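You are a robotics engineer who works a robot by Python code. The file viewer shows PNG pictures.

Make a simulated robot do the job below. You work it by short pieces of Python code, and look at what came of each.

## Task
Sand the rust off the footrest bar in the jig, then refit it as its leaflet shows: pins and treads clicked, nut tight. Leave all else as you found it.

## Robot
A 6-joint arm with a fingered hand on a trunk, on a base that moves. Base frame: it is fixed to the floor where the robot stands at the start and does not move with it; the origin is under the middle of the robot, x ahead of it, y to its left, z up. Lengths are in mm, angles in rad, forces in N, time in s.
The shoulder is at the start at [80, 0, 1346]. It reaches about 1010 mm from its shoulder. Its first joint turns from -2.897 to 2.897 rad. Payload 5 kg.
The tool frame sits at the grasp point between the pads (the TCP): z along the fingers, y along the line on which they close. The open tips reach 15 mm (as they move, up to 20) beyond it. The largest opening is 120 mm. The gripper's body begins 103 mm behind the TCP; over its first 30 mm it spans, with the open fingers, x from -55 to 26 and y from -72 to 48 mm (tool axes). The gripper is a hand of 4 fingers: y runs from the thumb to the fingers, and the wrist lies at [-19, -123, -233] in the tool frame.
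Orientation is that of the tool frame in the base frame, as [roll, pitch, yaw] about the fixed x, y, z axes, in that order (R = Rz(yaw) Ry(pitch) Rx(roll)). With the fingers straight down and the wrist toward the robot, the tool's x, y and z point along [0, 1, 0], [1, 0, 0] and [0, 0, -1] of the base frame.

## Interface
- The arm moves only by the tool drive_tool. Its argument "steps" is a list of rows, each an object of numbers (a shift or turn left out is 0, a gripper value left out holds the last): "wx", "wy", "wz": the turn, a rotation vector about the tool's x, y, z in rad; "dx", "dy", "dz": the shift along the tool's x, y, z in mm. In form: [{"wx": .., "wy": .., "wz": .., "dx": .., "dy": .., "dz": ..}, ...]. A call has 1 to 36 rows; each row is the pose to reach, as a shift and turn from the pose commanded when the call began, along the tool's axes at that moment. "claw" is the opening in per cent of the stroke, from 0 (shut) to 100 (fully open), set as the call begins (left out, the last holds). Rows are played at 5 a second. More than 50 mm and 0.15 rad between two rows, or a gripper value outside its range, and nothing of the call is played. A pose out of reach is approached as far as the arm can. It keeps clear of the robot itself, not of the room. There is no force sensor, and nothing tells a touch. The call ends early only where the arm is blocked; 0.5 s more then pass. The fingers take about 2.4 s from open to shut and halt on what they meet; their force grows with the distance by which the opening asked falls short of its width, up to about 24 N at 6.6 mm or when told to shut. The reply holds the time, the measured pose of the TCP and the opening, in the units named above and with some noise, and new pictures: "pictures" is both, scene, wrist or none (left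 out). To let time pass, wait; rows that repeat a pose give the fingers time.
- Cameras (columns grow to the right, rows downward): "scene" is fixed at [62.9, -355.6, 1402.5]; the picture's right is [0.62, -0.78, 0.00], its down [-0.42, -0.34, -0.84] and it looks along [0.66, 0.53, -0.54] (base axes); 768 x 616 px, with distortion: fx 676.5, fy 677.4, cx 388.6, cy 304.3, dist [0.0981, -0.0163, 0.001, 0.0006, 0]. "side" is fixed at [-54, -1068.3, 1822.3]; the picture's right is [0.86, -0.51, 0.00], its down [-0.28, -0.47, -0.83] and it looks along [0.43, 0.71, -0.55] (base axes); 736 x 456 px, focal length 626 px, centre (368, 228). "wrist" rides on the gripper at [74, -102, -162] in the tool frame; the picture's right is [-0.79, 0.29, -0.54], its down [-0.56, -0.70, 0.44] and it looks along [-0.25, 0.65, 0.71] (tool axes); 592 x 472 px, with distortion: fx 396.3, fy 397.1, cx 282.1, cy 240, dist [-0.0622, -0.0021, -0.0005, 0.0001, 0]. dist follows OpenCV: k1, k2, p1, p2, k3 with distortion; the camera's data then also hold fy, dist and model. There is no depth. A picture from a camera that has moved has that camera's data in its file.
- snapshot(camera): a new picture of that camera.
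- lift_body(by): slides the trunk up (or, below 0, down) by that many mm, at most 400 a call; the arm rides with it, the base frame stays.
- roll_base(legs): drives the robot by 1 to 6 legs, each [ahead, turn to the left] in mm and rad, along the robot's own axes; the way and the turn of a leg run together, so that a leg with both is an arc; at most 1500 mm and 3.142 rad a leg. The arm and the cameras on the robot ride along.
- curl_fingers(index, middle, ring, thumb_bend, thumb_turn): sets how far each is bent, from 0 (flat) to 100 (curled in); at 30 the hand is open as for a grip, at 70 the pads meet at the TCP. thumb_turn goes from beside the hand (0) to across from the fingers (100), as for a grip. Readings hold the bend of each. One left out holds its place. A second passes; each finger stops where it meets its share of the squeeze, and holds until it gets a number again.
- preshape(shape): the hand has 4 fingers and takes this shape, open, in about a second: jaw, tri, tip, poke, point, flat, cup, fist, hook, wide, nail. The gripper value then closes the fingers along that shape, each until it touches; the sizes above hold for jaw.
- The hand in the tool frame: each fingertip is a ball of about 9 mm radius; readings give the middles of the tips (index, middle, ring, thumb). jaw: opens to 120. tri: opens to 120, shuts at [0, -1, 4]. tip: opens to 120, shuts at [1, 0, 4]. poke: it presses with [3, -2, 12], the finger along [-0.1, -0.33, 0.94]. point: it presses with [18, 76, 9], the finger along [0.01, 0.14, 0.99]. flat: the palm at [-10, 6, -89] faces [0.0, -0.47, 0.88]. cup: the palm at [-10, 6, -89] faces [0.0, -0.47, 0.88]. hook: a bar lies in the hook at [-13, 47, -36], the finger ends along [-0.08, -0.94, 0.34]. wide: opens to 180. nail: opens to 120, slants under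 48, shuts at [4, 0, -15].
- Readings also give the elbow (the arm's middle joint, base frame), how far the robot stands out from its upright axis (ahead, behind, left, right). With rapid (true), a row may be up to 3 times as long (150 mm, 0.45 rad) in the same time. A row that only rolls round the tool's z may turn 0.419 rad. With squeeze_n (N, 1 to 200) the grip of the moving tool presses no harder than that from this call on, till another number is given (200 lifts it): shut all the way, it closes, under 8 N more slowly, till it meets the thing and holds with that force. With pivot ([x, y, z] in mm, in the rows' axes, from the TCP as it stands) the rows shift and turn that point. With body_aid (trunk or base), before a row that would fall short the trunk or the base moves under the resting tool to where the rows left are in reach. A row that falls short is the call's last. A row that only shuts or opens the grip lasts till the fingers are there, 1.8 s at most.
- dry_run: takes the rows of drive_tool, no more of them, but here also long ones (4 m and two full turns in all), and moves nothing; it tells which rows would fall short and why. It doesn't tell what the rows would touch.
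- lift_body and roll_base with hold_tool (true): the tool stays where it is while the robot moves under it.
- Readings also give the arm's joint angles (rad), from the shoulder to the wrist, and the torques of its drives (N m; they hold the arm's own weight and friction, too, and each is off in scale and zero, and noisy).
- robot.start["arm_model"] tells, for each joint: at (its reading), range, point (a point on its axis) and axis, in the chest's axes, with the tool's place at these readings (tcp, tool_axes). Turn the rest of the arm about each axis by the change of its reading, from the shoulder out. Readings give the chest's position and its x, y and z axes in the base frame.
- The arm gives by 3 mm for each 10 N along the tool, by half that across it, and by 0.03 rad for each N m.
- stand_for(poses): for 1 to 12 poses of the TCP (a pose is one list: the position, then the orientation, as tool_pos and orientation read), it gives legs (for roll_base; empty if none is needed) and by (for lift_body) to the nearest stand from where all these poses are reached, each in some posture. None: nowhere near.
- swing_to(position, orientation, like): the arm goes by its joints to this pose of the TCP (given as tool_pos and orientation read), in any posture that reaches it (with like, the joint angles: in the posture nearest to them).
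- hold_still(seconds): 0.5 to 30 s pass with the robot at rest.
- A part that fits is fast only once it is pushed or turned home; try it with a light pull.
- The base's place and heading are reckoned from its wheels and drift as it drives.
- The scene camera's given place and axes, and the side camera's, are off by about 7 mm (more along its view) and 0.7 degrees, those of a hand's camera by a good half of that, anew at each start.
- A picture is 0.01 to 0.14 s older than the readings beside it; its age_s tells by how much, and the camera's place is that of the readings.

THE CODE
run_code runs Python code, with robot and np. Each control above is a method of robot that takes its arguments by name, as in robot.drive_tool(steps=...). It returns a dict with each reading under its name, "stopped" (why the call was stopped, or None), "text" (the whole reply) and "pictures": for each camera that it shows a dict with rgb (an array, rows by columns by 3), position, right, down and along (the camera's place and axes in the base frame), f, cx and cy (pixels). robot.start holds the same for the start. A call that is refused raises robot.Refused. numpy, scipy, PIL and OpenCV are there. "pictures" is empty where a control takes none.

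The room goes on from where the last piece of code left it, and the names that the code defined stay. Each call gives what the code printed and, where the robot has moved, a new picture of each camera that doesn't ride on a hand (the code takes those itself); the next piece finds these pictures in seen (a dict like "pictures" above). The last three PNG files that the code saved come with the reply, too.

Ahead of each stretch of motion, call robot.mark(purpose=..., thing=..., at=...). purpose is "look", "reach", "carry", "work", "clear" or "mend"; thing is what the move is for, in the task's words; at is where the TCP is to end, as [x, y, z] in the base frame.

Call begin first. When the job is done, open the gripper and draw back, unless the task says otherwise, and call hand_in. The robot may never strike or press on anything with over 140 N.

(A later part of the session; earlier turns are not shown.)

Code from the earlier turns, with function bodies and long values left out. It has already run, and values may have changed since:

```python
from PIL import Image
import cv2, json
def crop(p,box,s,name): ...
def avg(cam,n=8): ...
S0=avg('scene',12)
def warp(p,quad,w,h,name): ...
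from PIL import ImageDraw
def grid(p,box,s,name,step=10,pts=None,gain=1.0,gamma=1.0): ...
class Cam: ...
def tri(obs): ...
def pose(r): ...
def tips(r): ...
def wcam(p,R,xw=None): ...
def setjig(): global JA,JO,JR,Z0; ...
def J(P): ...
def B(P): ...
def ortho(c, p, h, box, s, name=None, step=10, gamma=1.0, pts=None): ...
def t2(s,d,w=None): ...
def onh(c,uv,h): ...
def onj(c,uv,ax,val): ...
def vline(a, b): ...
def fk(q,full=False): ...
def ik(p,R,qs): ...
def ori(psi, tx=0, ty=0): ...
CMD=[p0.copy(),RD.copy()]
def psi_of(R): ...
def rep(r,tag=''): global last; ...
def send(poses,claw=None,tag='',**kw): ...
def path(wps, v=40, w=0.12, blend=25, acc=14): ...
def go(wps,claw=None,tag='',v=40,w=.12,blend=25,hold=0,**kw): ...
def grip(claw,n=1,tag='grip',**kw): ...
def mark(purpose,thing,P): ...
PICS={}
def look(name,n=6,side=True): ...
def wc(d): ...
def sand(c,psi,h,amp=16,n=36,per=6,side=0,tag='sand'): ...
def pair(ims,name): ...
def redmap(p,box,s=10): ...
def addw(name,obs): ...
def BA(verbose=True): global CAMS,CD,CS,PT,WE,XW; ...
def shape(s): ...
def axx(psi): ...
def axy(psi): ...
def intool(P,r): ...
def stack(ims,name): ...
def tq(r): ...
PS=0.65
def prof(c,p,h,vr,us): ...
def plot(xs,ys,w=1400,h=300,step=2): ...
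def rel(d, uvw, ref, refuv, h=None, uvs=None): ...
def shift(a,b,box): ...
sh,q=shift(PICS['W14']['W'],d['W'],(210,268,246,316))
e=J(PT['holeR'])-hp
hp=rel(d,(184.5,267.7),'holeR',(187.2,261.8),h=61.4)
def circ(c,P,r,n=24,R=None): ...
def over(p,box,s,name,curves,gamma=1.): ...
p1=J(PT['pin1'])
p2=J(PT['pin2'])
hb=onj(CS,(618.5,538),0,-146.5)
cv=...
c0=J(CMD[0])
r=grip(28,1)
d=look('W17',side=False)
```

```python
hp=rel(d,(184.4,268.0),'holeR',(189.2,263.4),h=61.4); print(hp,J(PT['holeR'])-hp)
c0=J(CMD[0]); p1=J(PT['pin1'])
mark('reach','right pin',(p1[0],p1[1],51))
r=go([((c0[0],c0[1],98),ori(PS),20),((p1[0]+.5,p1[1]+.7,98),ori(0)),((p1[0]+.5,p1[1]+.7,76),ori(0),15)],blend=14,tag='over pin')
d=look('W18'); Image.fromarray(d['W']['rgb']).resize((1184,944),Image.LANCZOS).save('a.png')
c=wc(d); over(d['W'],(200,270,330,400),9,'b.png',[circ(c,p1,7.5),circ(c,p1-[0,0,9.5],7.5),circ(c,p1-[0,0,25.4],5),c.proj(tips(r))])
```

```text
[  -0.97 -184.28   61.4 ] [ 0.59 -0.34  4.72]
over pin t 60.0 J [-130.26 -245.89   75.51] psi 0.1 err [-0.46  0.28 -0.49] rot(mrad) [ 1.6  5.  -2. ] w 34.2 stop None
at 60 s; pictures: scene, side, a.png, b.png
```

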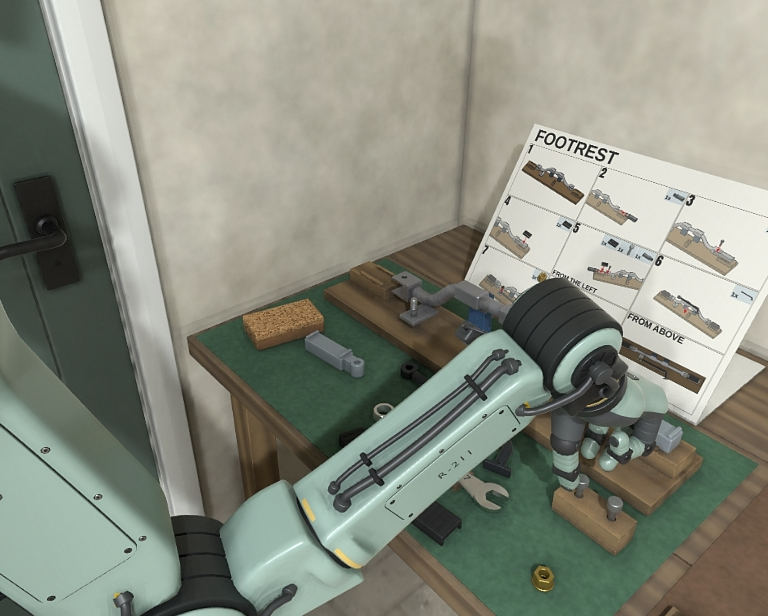

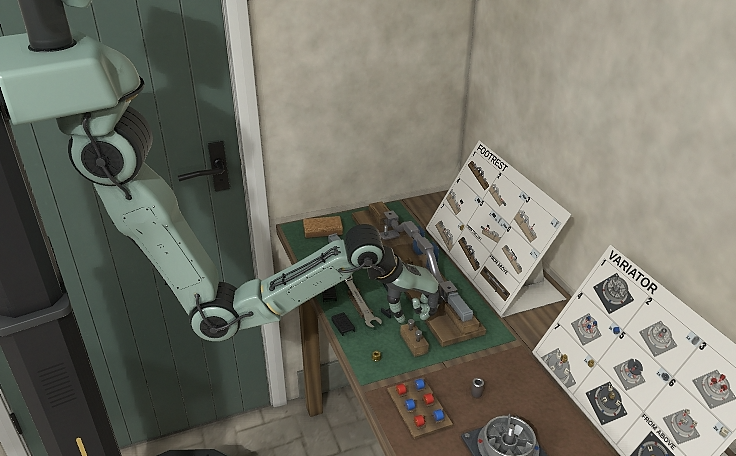

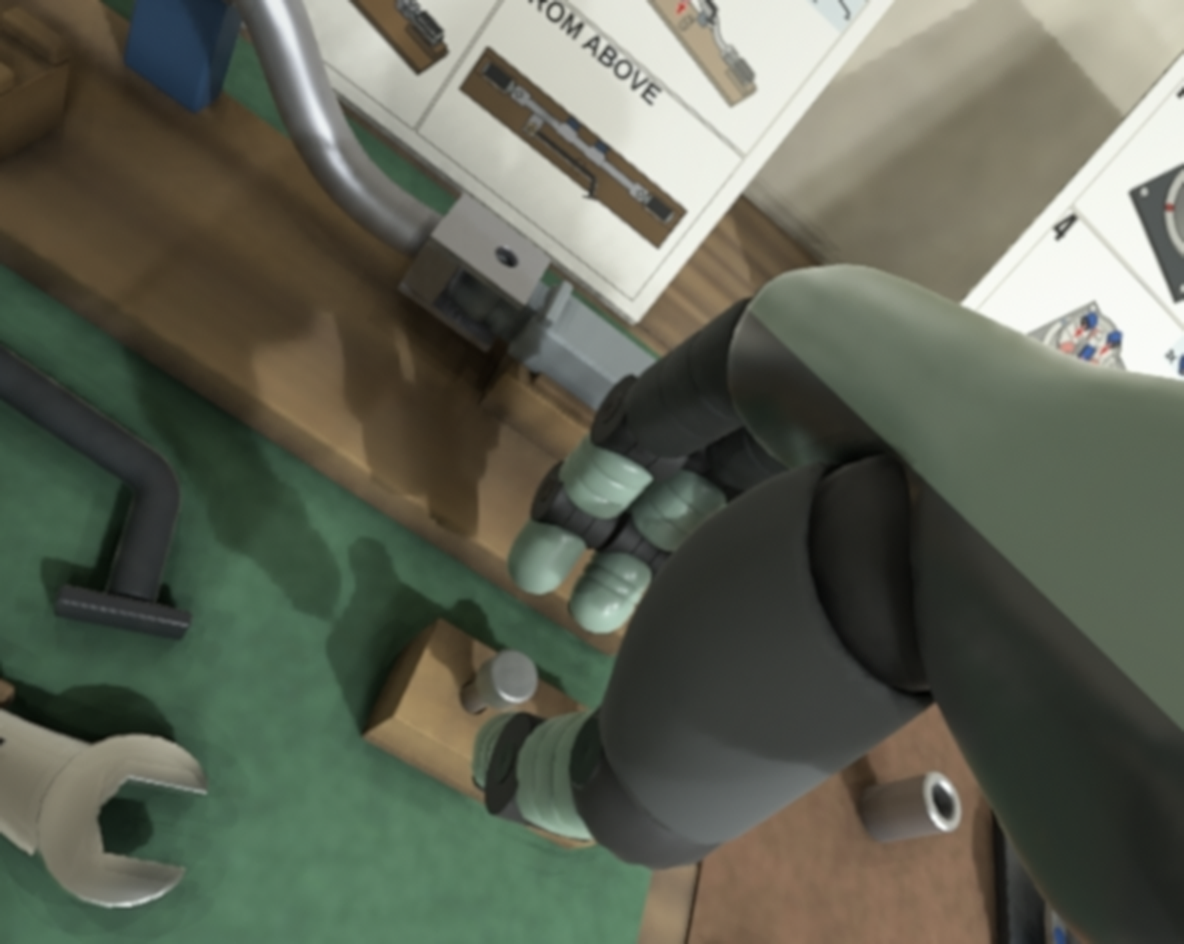

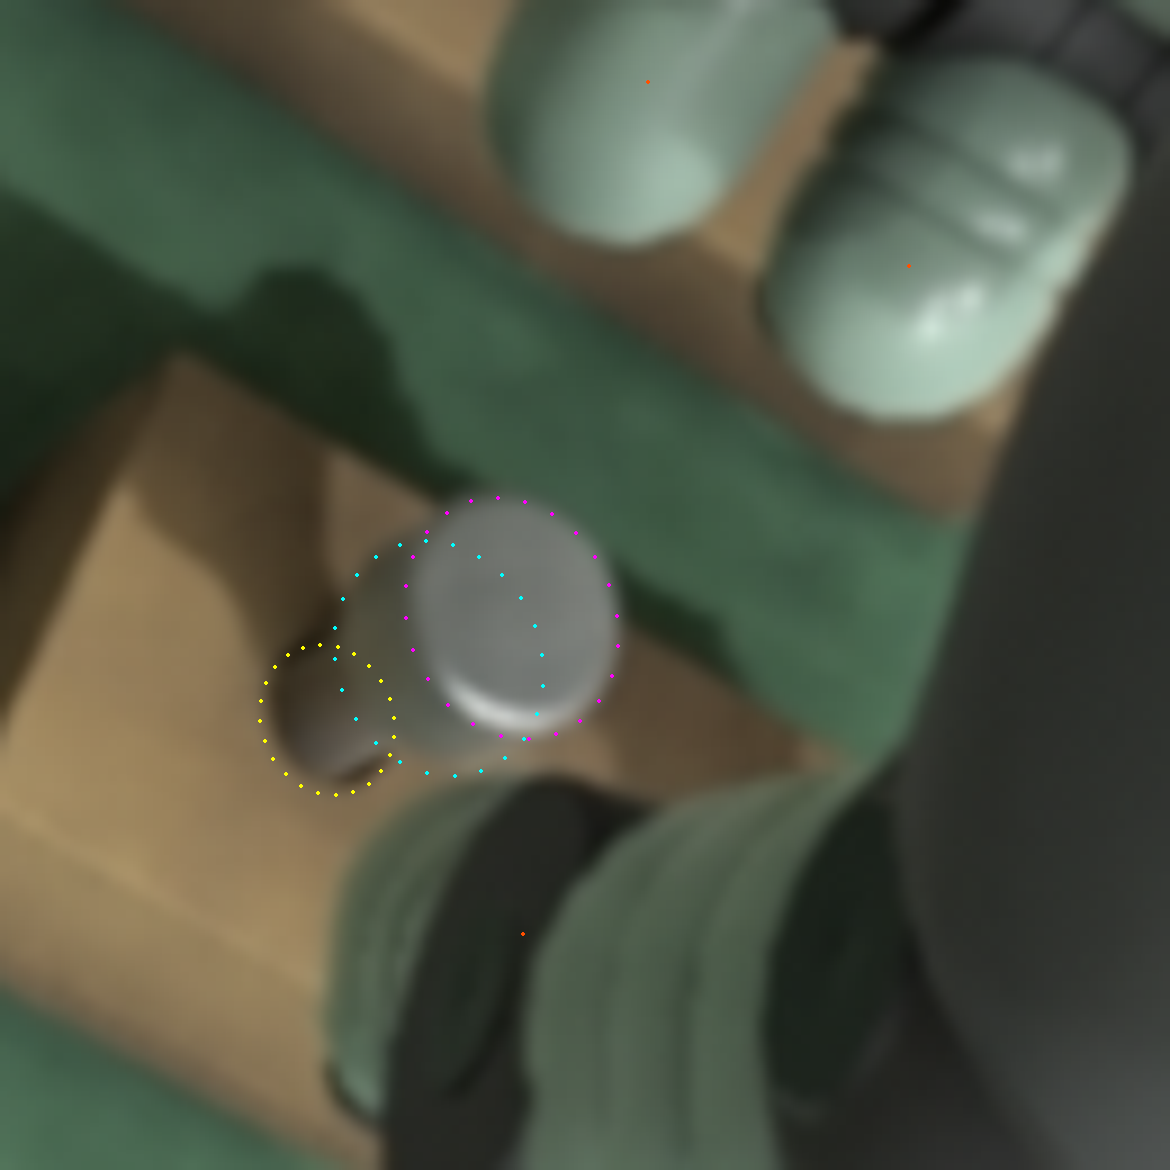

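```python
addw('W18',{'pin1':(256.8,337.8),'holeR':(253.0,128.0),'leafBR':(318.3,160.8)})
r=go([((-130.7,-246.7,52.2),ori(0),10)],claw=24,tag='at pin')
r=grip(0,2,squeeze_n=10)
d=look('W19',side=False)
c=wc(d); over(d['W'],(220,260,350,390),9,'b.png',[circ(c,p1,7.5),circ(c,p1-[0,0,9.5],7.5),circ(c,p1-[0,0,25.4],5),c.proj(tips(r))])
over(d['S'],(545,440,635,530),12,'a.png',[circ(CS,p1,7.5),circ(CS,p1-[0,0,9.5],7.5),circ(CS,p1-[0,0,25.4],5),CS.proj(tips(r))])
```

```text
at pin t 61.0 J [-131.18 -247.67   52.11] psi 0.1 err [-0.48 -0.97 -0.09] rot(mrad) [ 1.6  5.  -2. ] w 29.9 stop None
grip t 62.7 J [-131.29 -247.58   51.61] psi 0.1 err [-0.59 -0.88 -0.59] rot(mrad) [ 1.6  3.  -2. ] w 7.4 stop None
 tips [[10.6, 12.1, 4.8], [-11.3, 9.5, 4.7], [-32.5, -8.2, -67.8], [1.0, -13.6, 2.8]] bend [68.0, 69.0, 97.0, 67.0, 100.0]
at 63 s; pictures: scene, side, b.png, a.png
```

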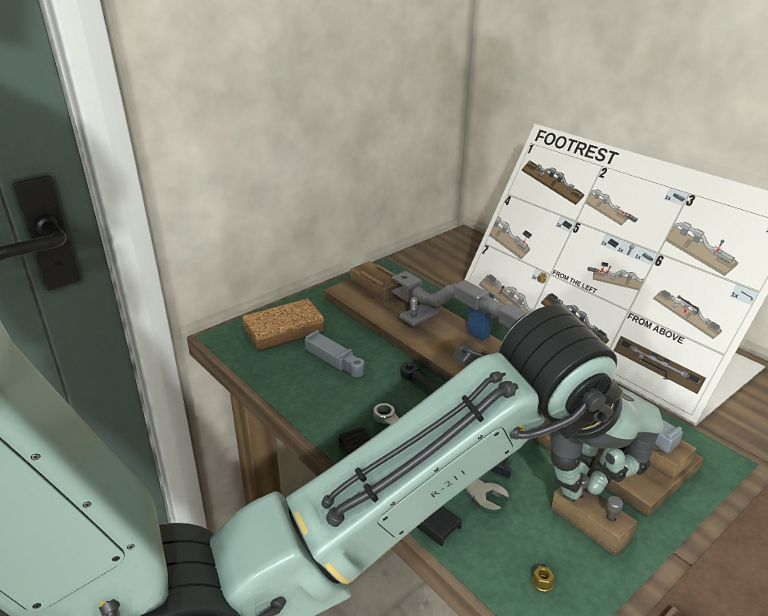

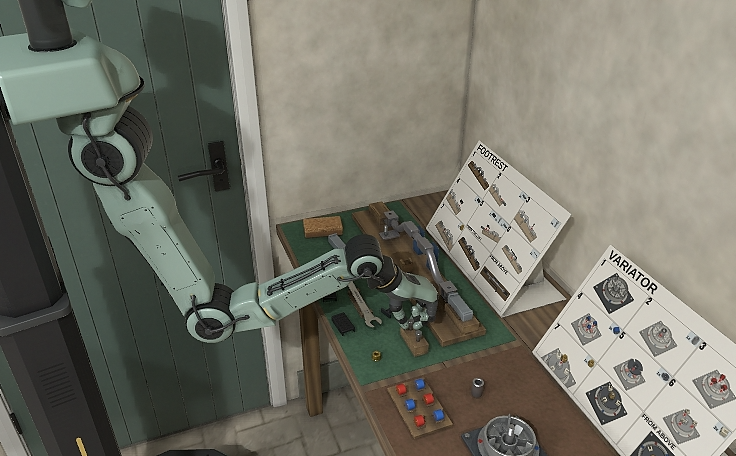

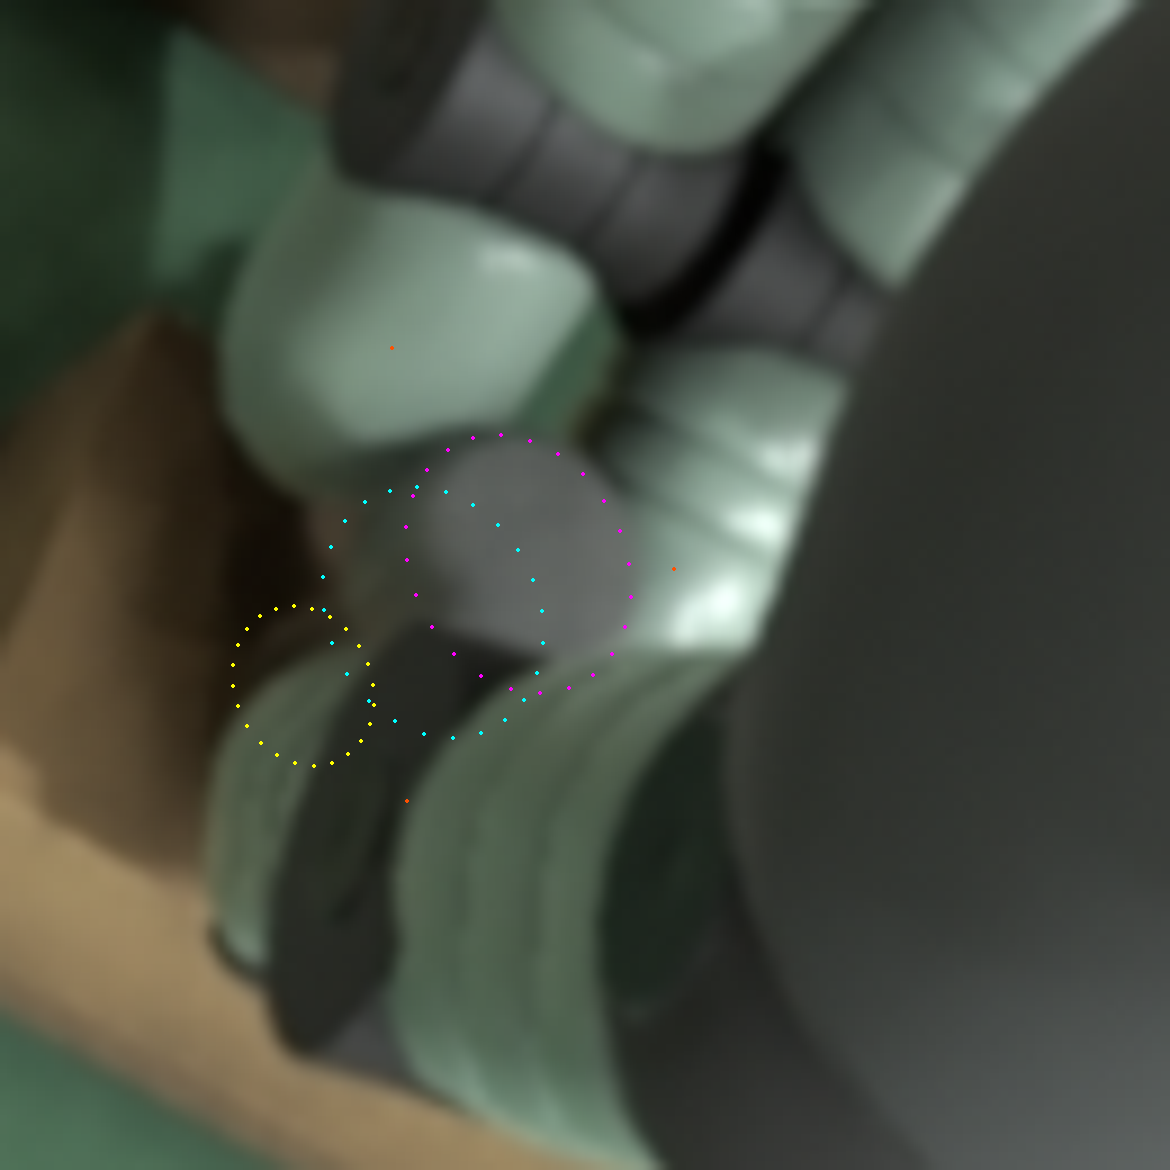

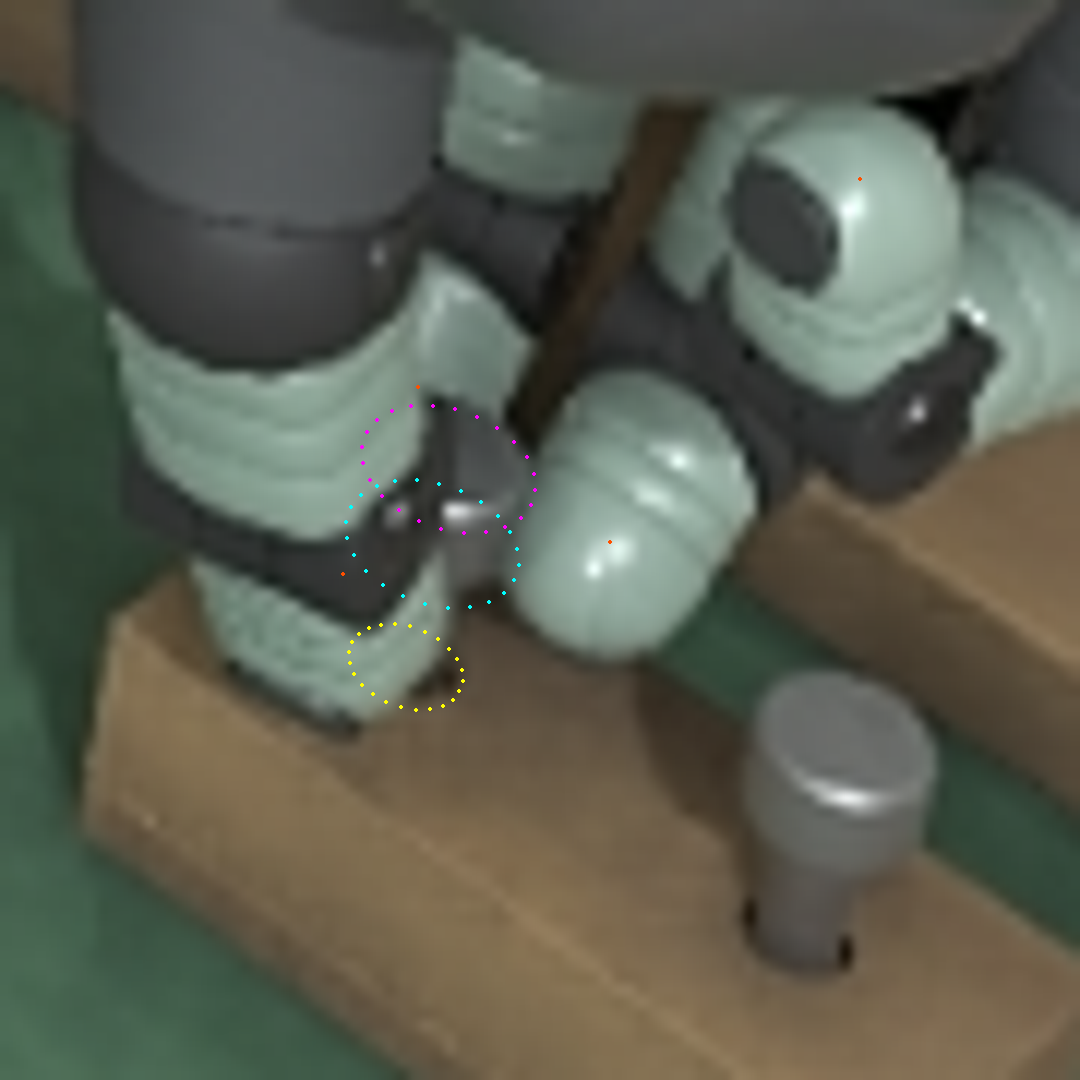

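```python
mark('carry','right pin',(-1.5,-185,110))
r=go([((-130.7,-246.5,90),ori(0),12)],tag='pin up'); print(r['fingertips'])
d=look('W20')
p,R=pose(r); Jp=J(p)
line=np.array([Jp+[1.1,.7,-z] for z in range(0,56,5)])
c=wc(d); over(d['W'],(200,270,330,400),9,'b.png',[c.proj(B(line))],gamma=.7)
over(d['S'],(545,420,635,530),10,'a.png',[CS.proj(B(line))])
over(d['D'],(385,290,440,350),16,'c.png',[CD.proj(B(line))])
```

```text
pin up t 64.0 J [-130.75 -248.4    89.71] psi 0.1 err [-0.05 -1.9  -0.29] rot(mrad) [-0.6  3.  -2. ] w 6.4 stop None
[[12.0, 10.7, 6.0], [-11.3, 9.5, 4.7], [-33.1, -4.5, -78.0], [1.0, -13.6, 2.8]]
at 64 s; pictures: scene, side, b.png, a.png, c.png
```

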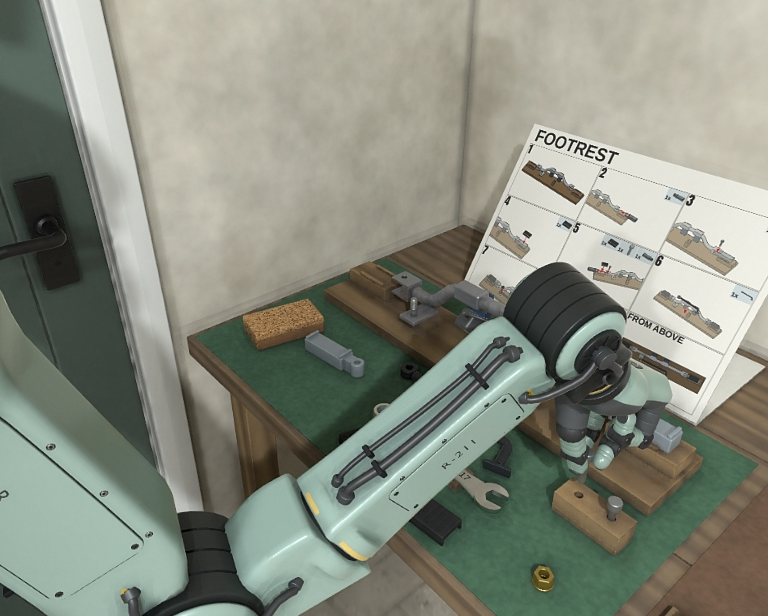

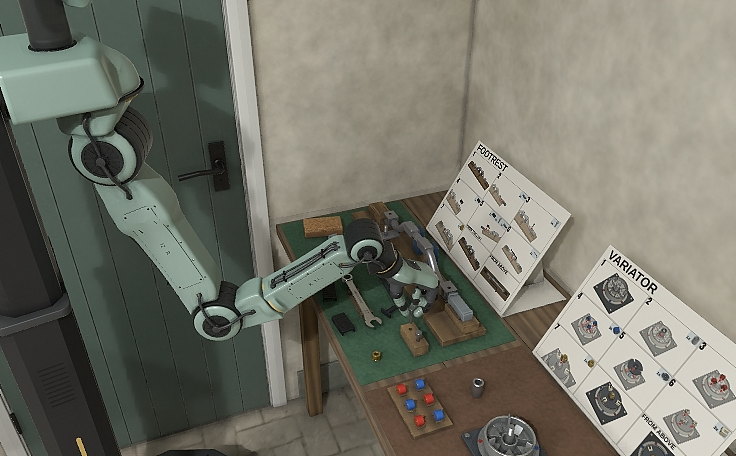

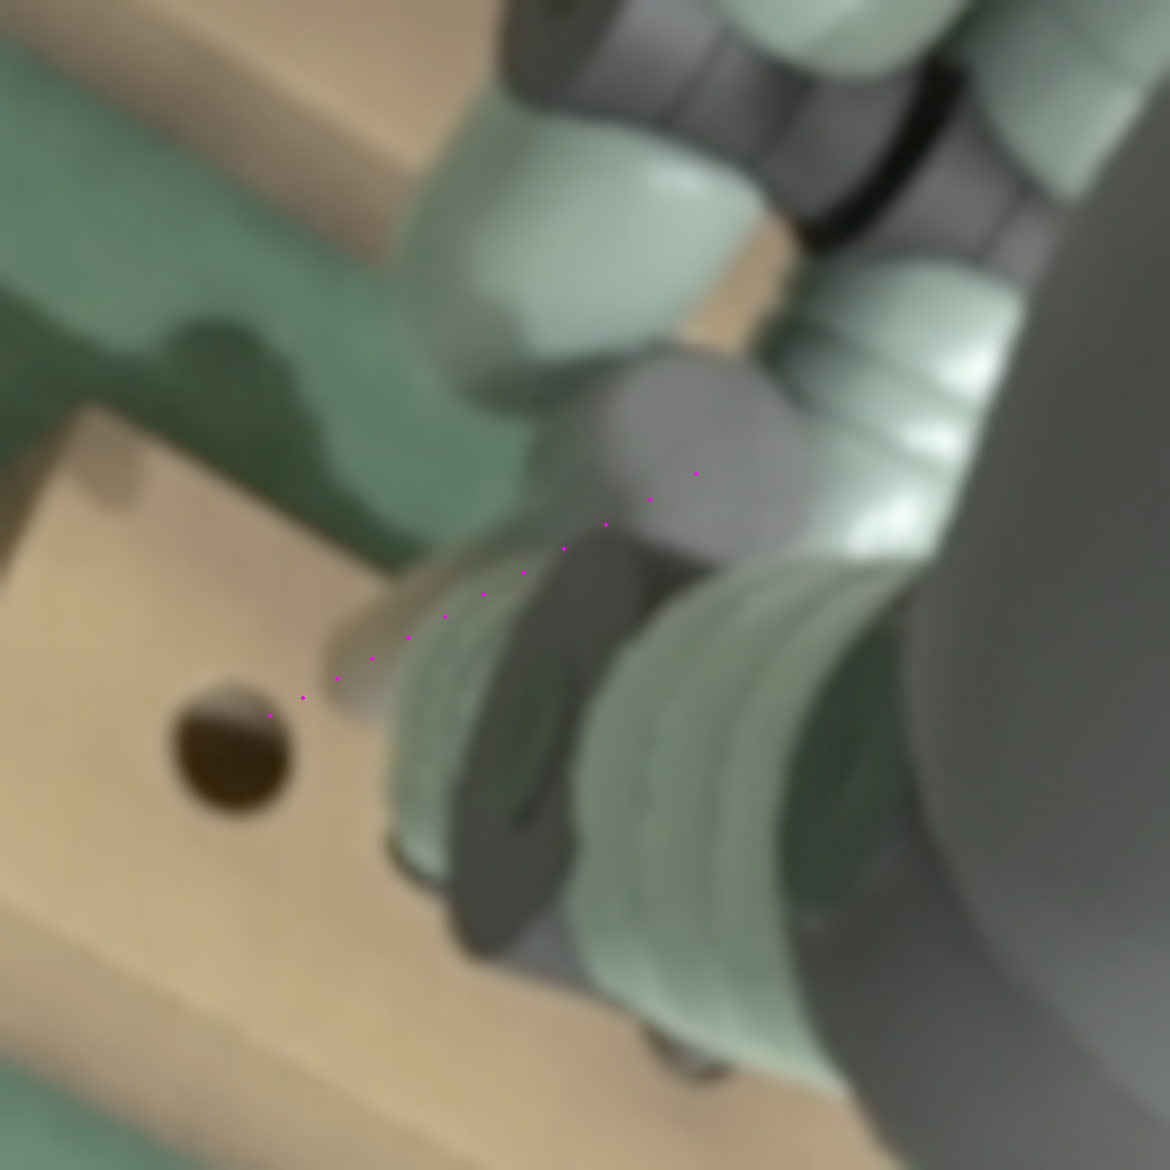

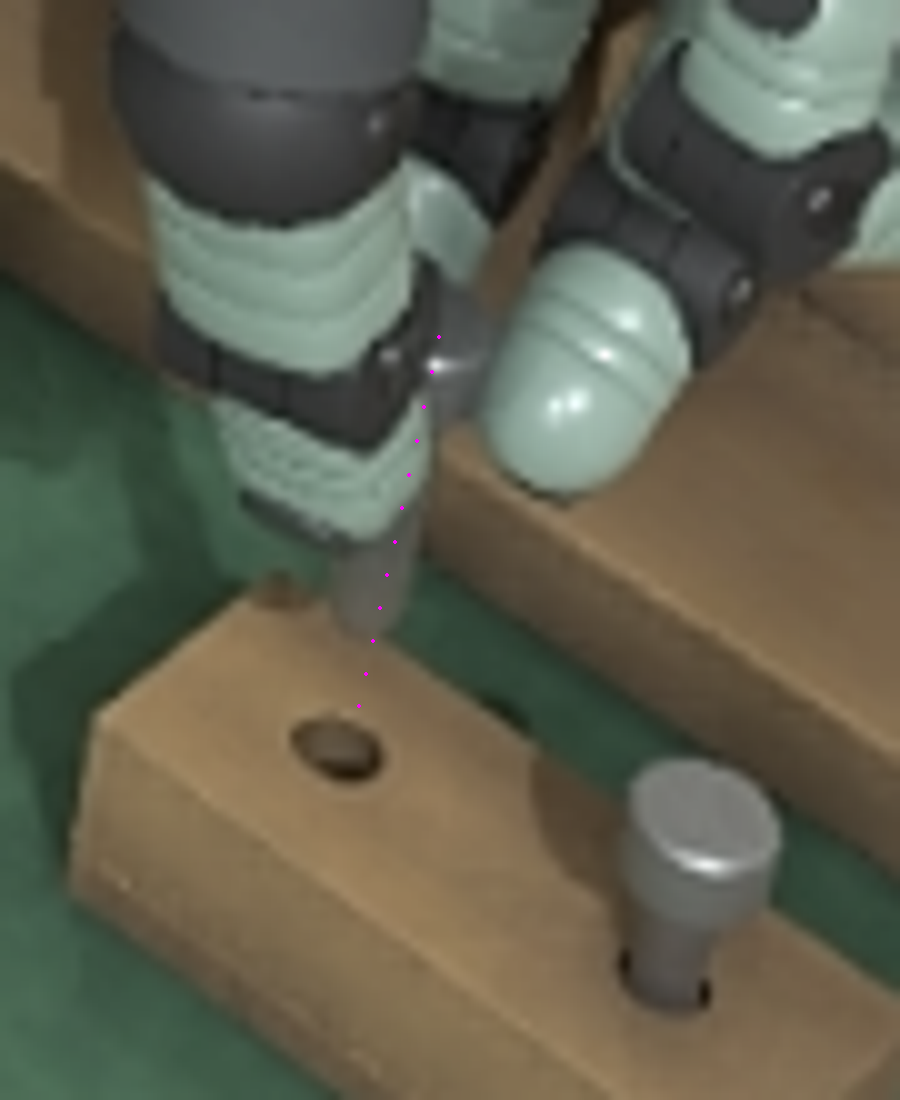

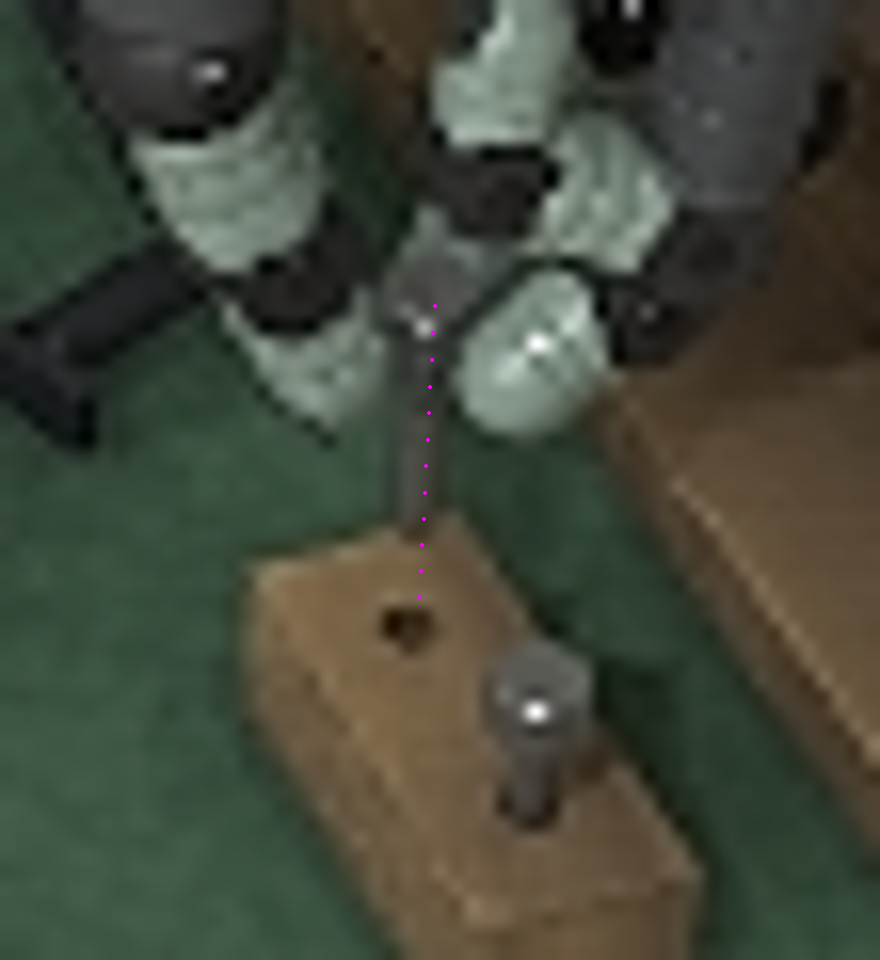

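```python
r=go([((-120,-243,120),ori(0),25),((-1.0,-185,128),ori(0),35),((-1.0,-185,113.5),ori(0),8)],blend=15,tag='pin over hole'); print(r['fingertips'],r['joint torques'])
d=look('W21',n=8)
def pinview(d,hole,off=(1.1,.7),sb=(575,350,635,415),db=(425,255,470,305)):
    p,R=pose(d['r']); line=p+np.array([[off[1],off[0],z] for z in range(0,45,6)])@R.T; H=J(PT[hole])
    c=wc(d); over(d['W'],(200,280,310,390),11,'a.png',[c.proj(line),circ(c,H,4.6)],gamma=.75)
    pair([over(d['S'],sb,14,None,[CS.proj(line),circ(CS,H,4.6)]),over(d['D'],db,16,None,[CD.proj(line),circ(CD,H,4.6)])],'b.png')
pinview(d,'holeR')
```

```text
pin over hole t 66.0 J [  -1.44 -185.52  111.31] psi 0.1 err [-0.44 -0.52 -2.19] rot(mrad) [ 1.6  5.  -2. ] w 6.8 stop None
[[11.3, 11.0, 4.3], [-12.3, 8.8, 4.7], [-33.1, -4.5, -78.0], [1.1, -13.4, 2.8]] [2.36, 27.79, -2.23, 10.43, 0.16, 1.41, 0.04]
at 66 s; pictures: scene, side, a.png, b.png
```

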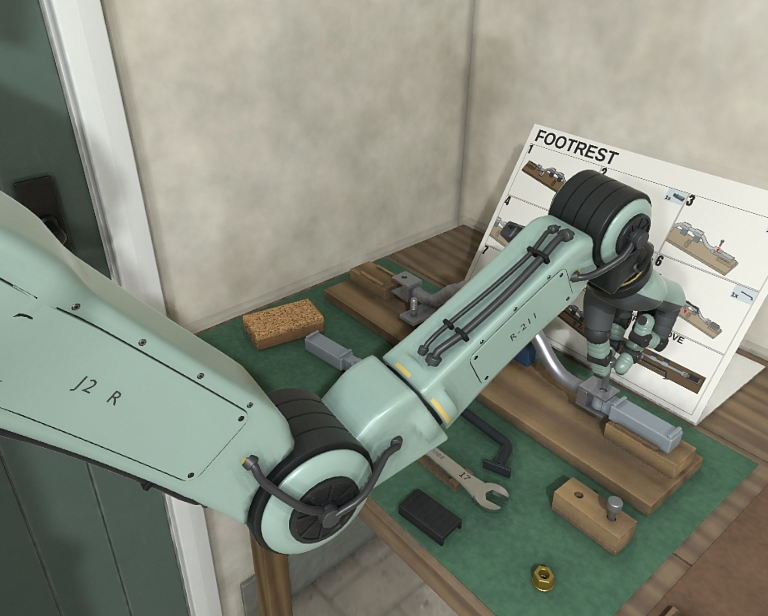

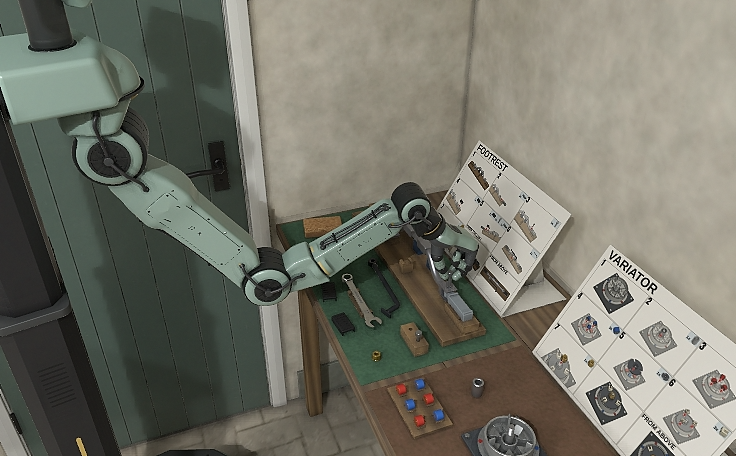

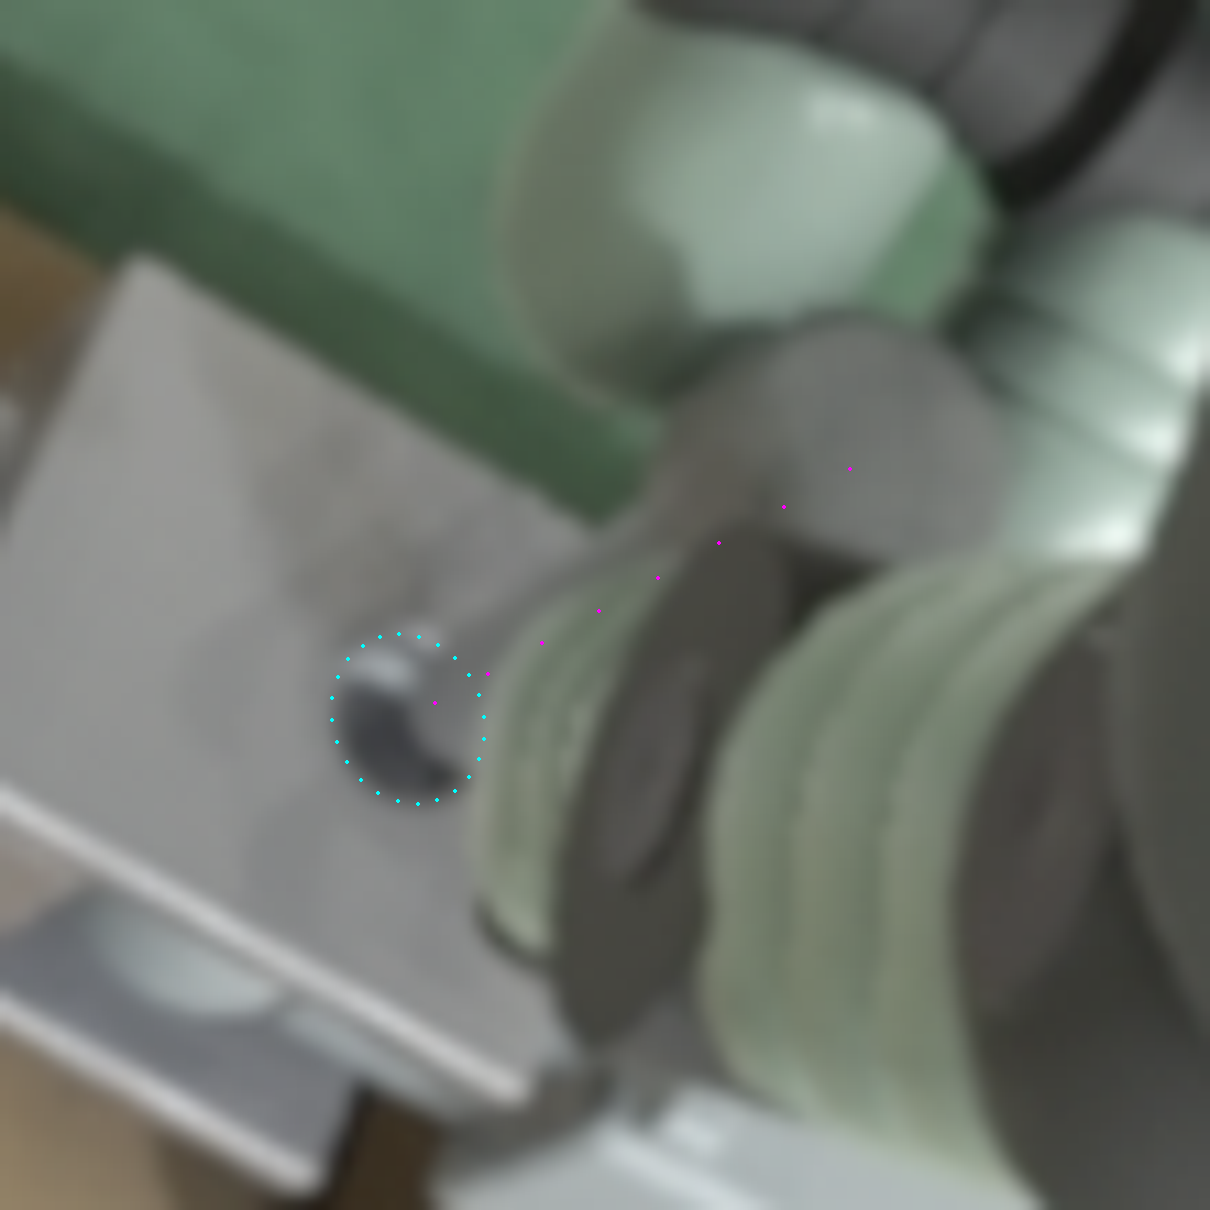

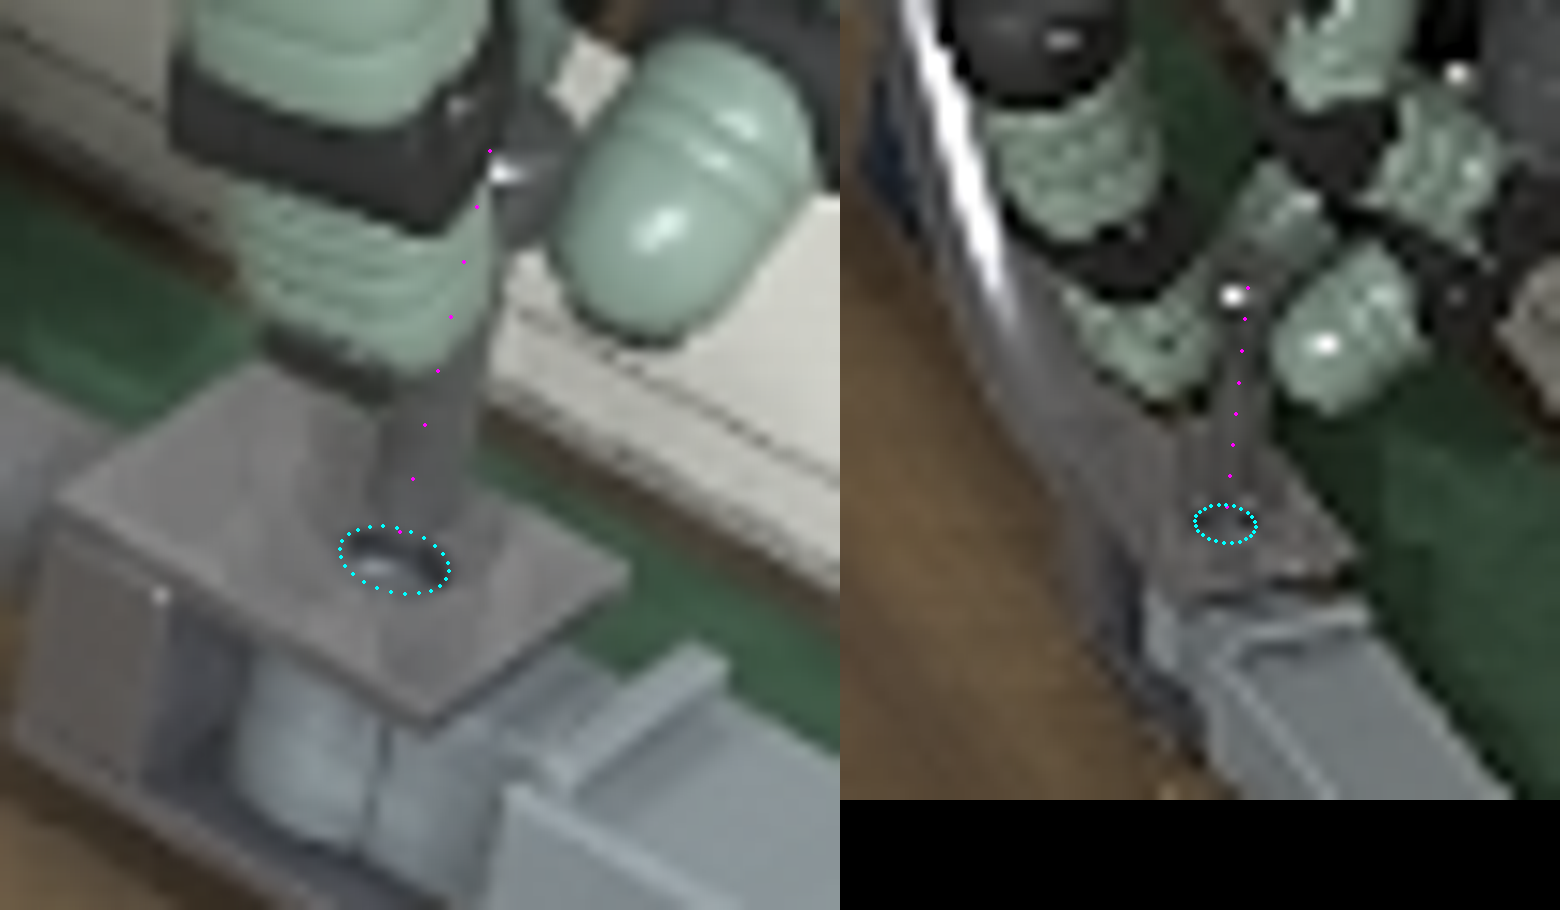

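```python
mark('work','right pin',(-1.5,-184.5,85))
r=go([((-1.2,-183.8,112),ori(0),3),((-1.2,-183.8,101),ori(0),4)],blend=1,tag='pin in'); print(r['fingertips'],r['joint torques'])
d=look('W22',n=8); pinview(d,'holeR')
```

```text
pin in t 67.1 J [  -2.64 -183.8   100.91] psi 0.1 err [-1.44  0.   -0.09] rot(mrad) [ 1.6  5.  -2. ] w 6.8 stop None
[[11.3, 11.0, 4.3], [-12.3, 8.8, 4.7], [-33.1, -4.5, -78.0], [1.1, -13.4, 2.8]] [2.55, 27.89, -1.53, 10.98, 0.19, 1.39, -0.02]
at 67 s; pictures: scene, side, a.png, b.png
```

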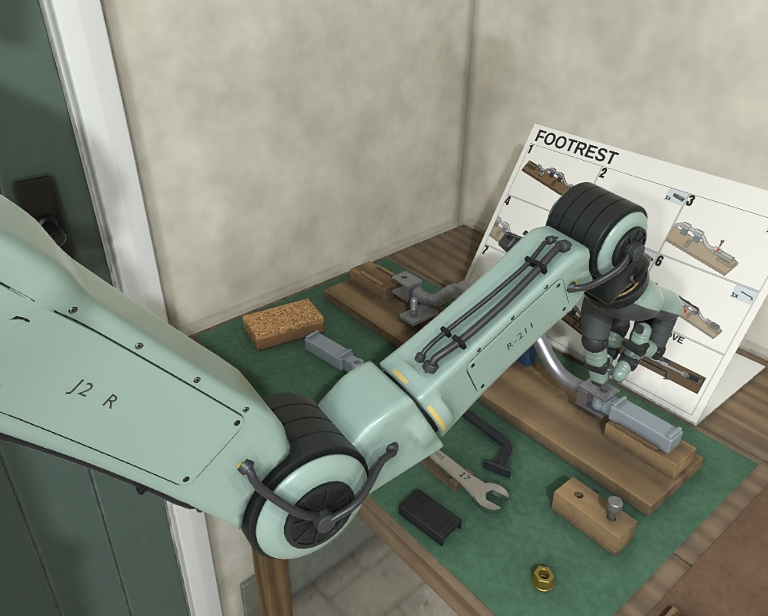

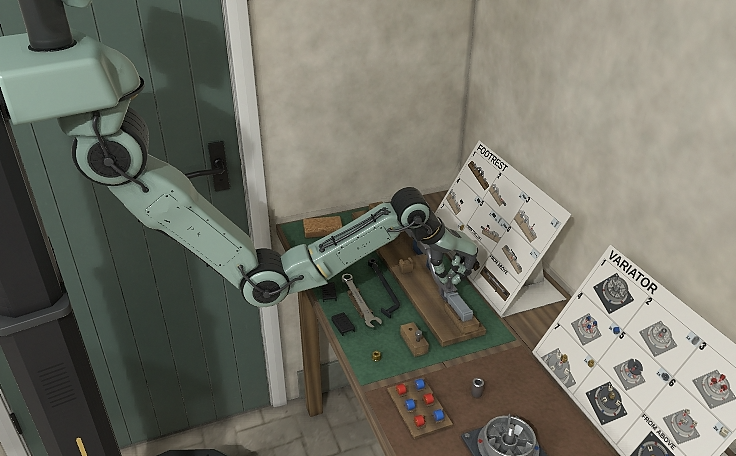

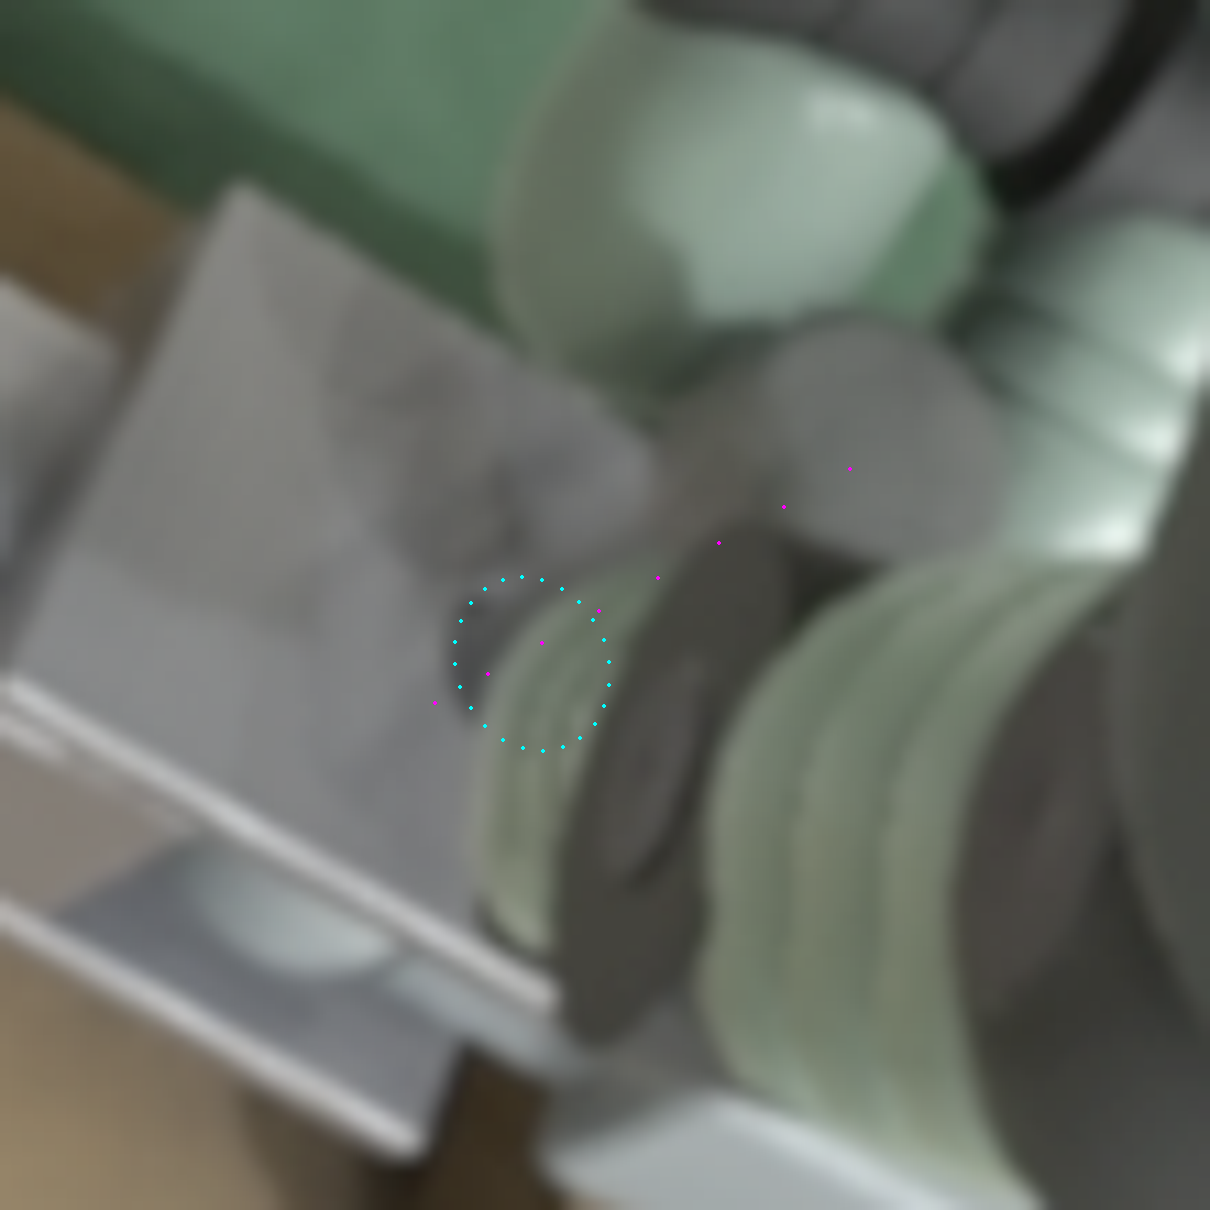

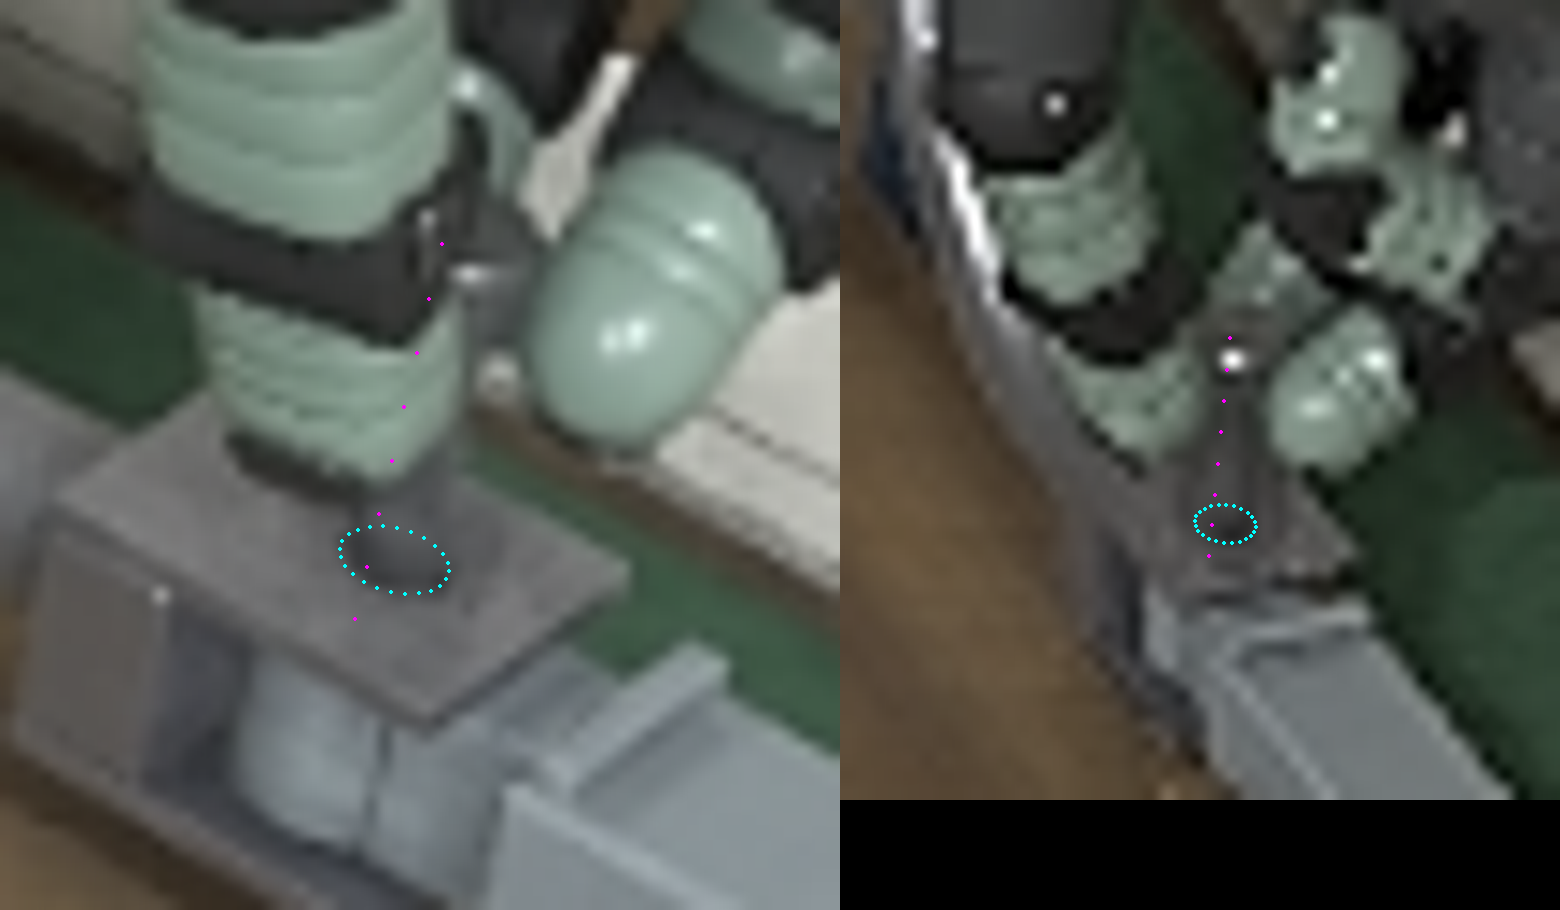

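```python
r=go([((-1.0,-184.0,85),ori(0),5)],tag='pin deeper'); print(r['fingertips'],r['joint torques'])
if ((pose(r)[0]-CMD[0])@JR)[2]<1.5:
    r=grip(20,1)
d=look('W23',n=8)
def headview(d,hole,hs,sb=(575,350,635,415),db=(425,255,470,305),wb=(210,260,330,380)):
    H=J(PT[hole]); c=wc(d); f=lambda c:[circ(c,[H[0],H[1],h],7.5) for h in hs]
    over(d['W'],wb,10,'a.png',f(c),gamma=.75)
    pair([over(d['S'],sb,14,None,f(CS)),over(d['D'],db,16,None,f(CD))],'b.png')
headview(d,'holeR',(75,80,85))
```

```text
pin deeper t 68.2 J [  -1.15 -185.98   86.31] psi 0.1 err [-0.15 -1.98  1.31] rot(mrad) [-0.6  5.  -2. ] w 7.4 stop None
[[11.3, 11.0, 4.3], [-11.1, 8.6, 3.9], [-33.1, -4.5, -78.0], [-0.4, -12.8, 3.1]] [2.69, 25.37, -1.98, 8.65, 0.13, 0.95, -0.02]
grip t 69.7 J [  -1.3  -185.09   85.01] psi 0.1 err [-0.3  -1.09  0.01] rot(mrad) [ 1.6  3.  -2. ] w 26.1 stop None
 tips [[11.2, 21.1, 3.9], [-11.2, 21.5, 4.2], [-33.4, -9.1, -66.5], [-0.2, -22.3, 1.9]] bend [63.0, 62.0, 95.0, 61.0, 100.0]
at 70 s; pictures: scene, side, a.png, b.png
```

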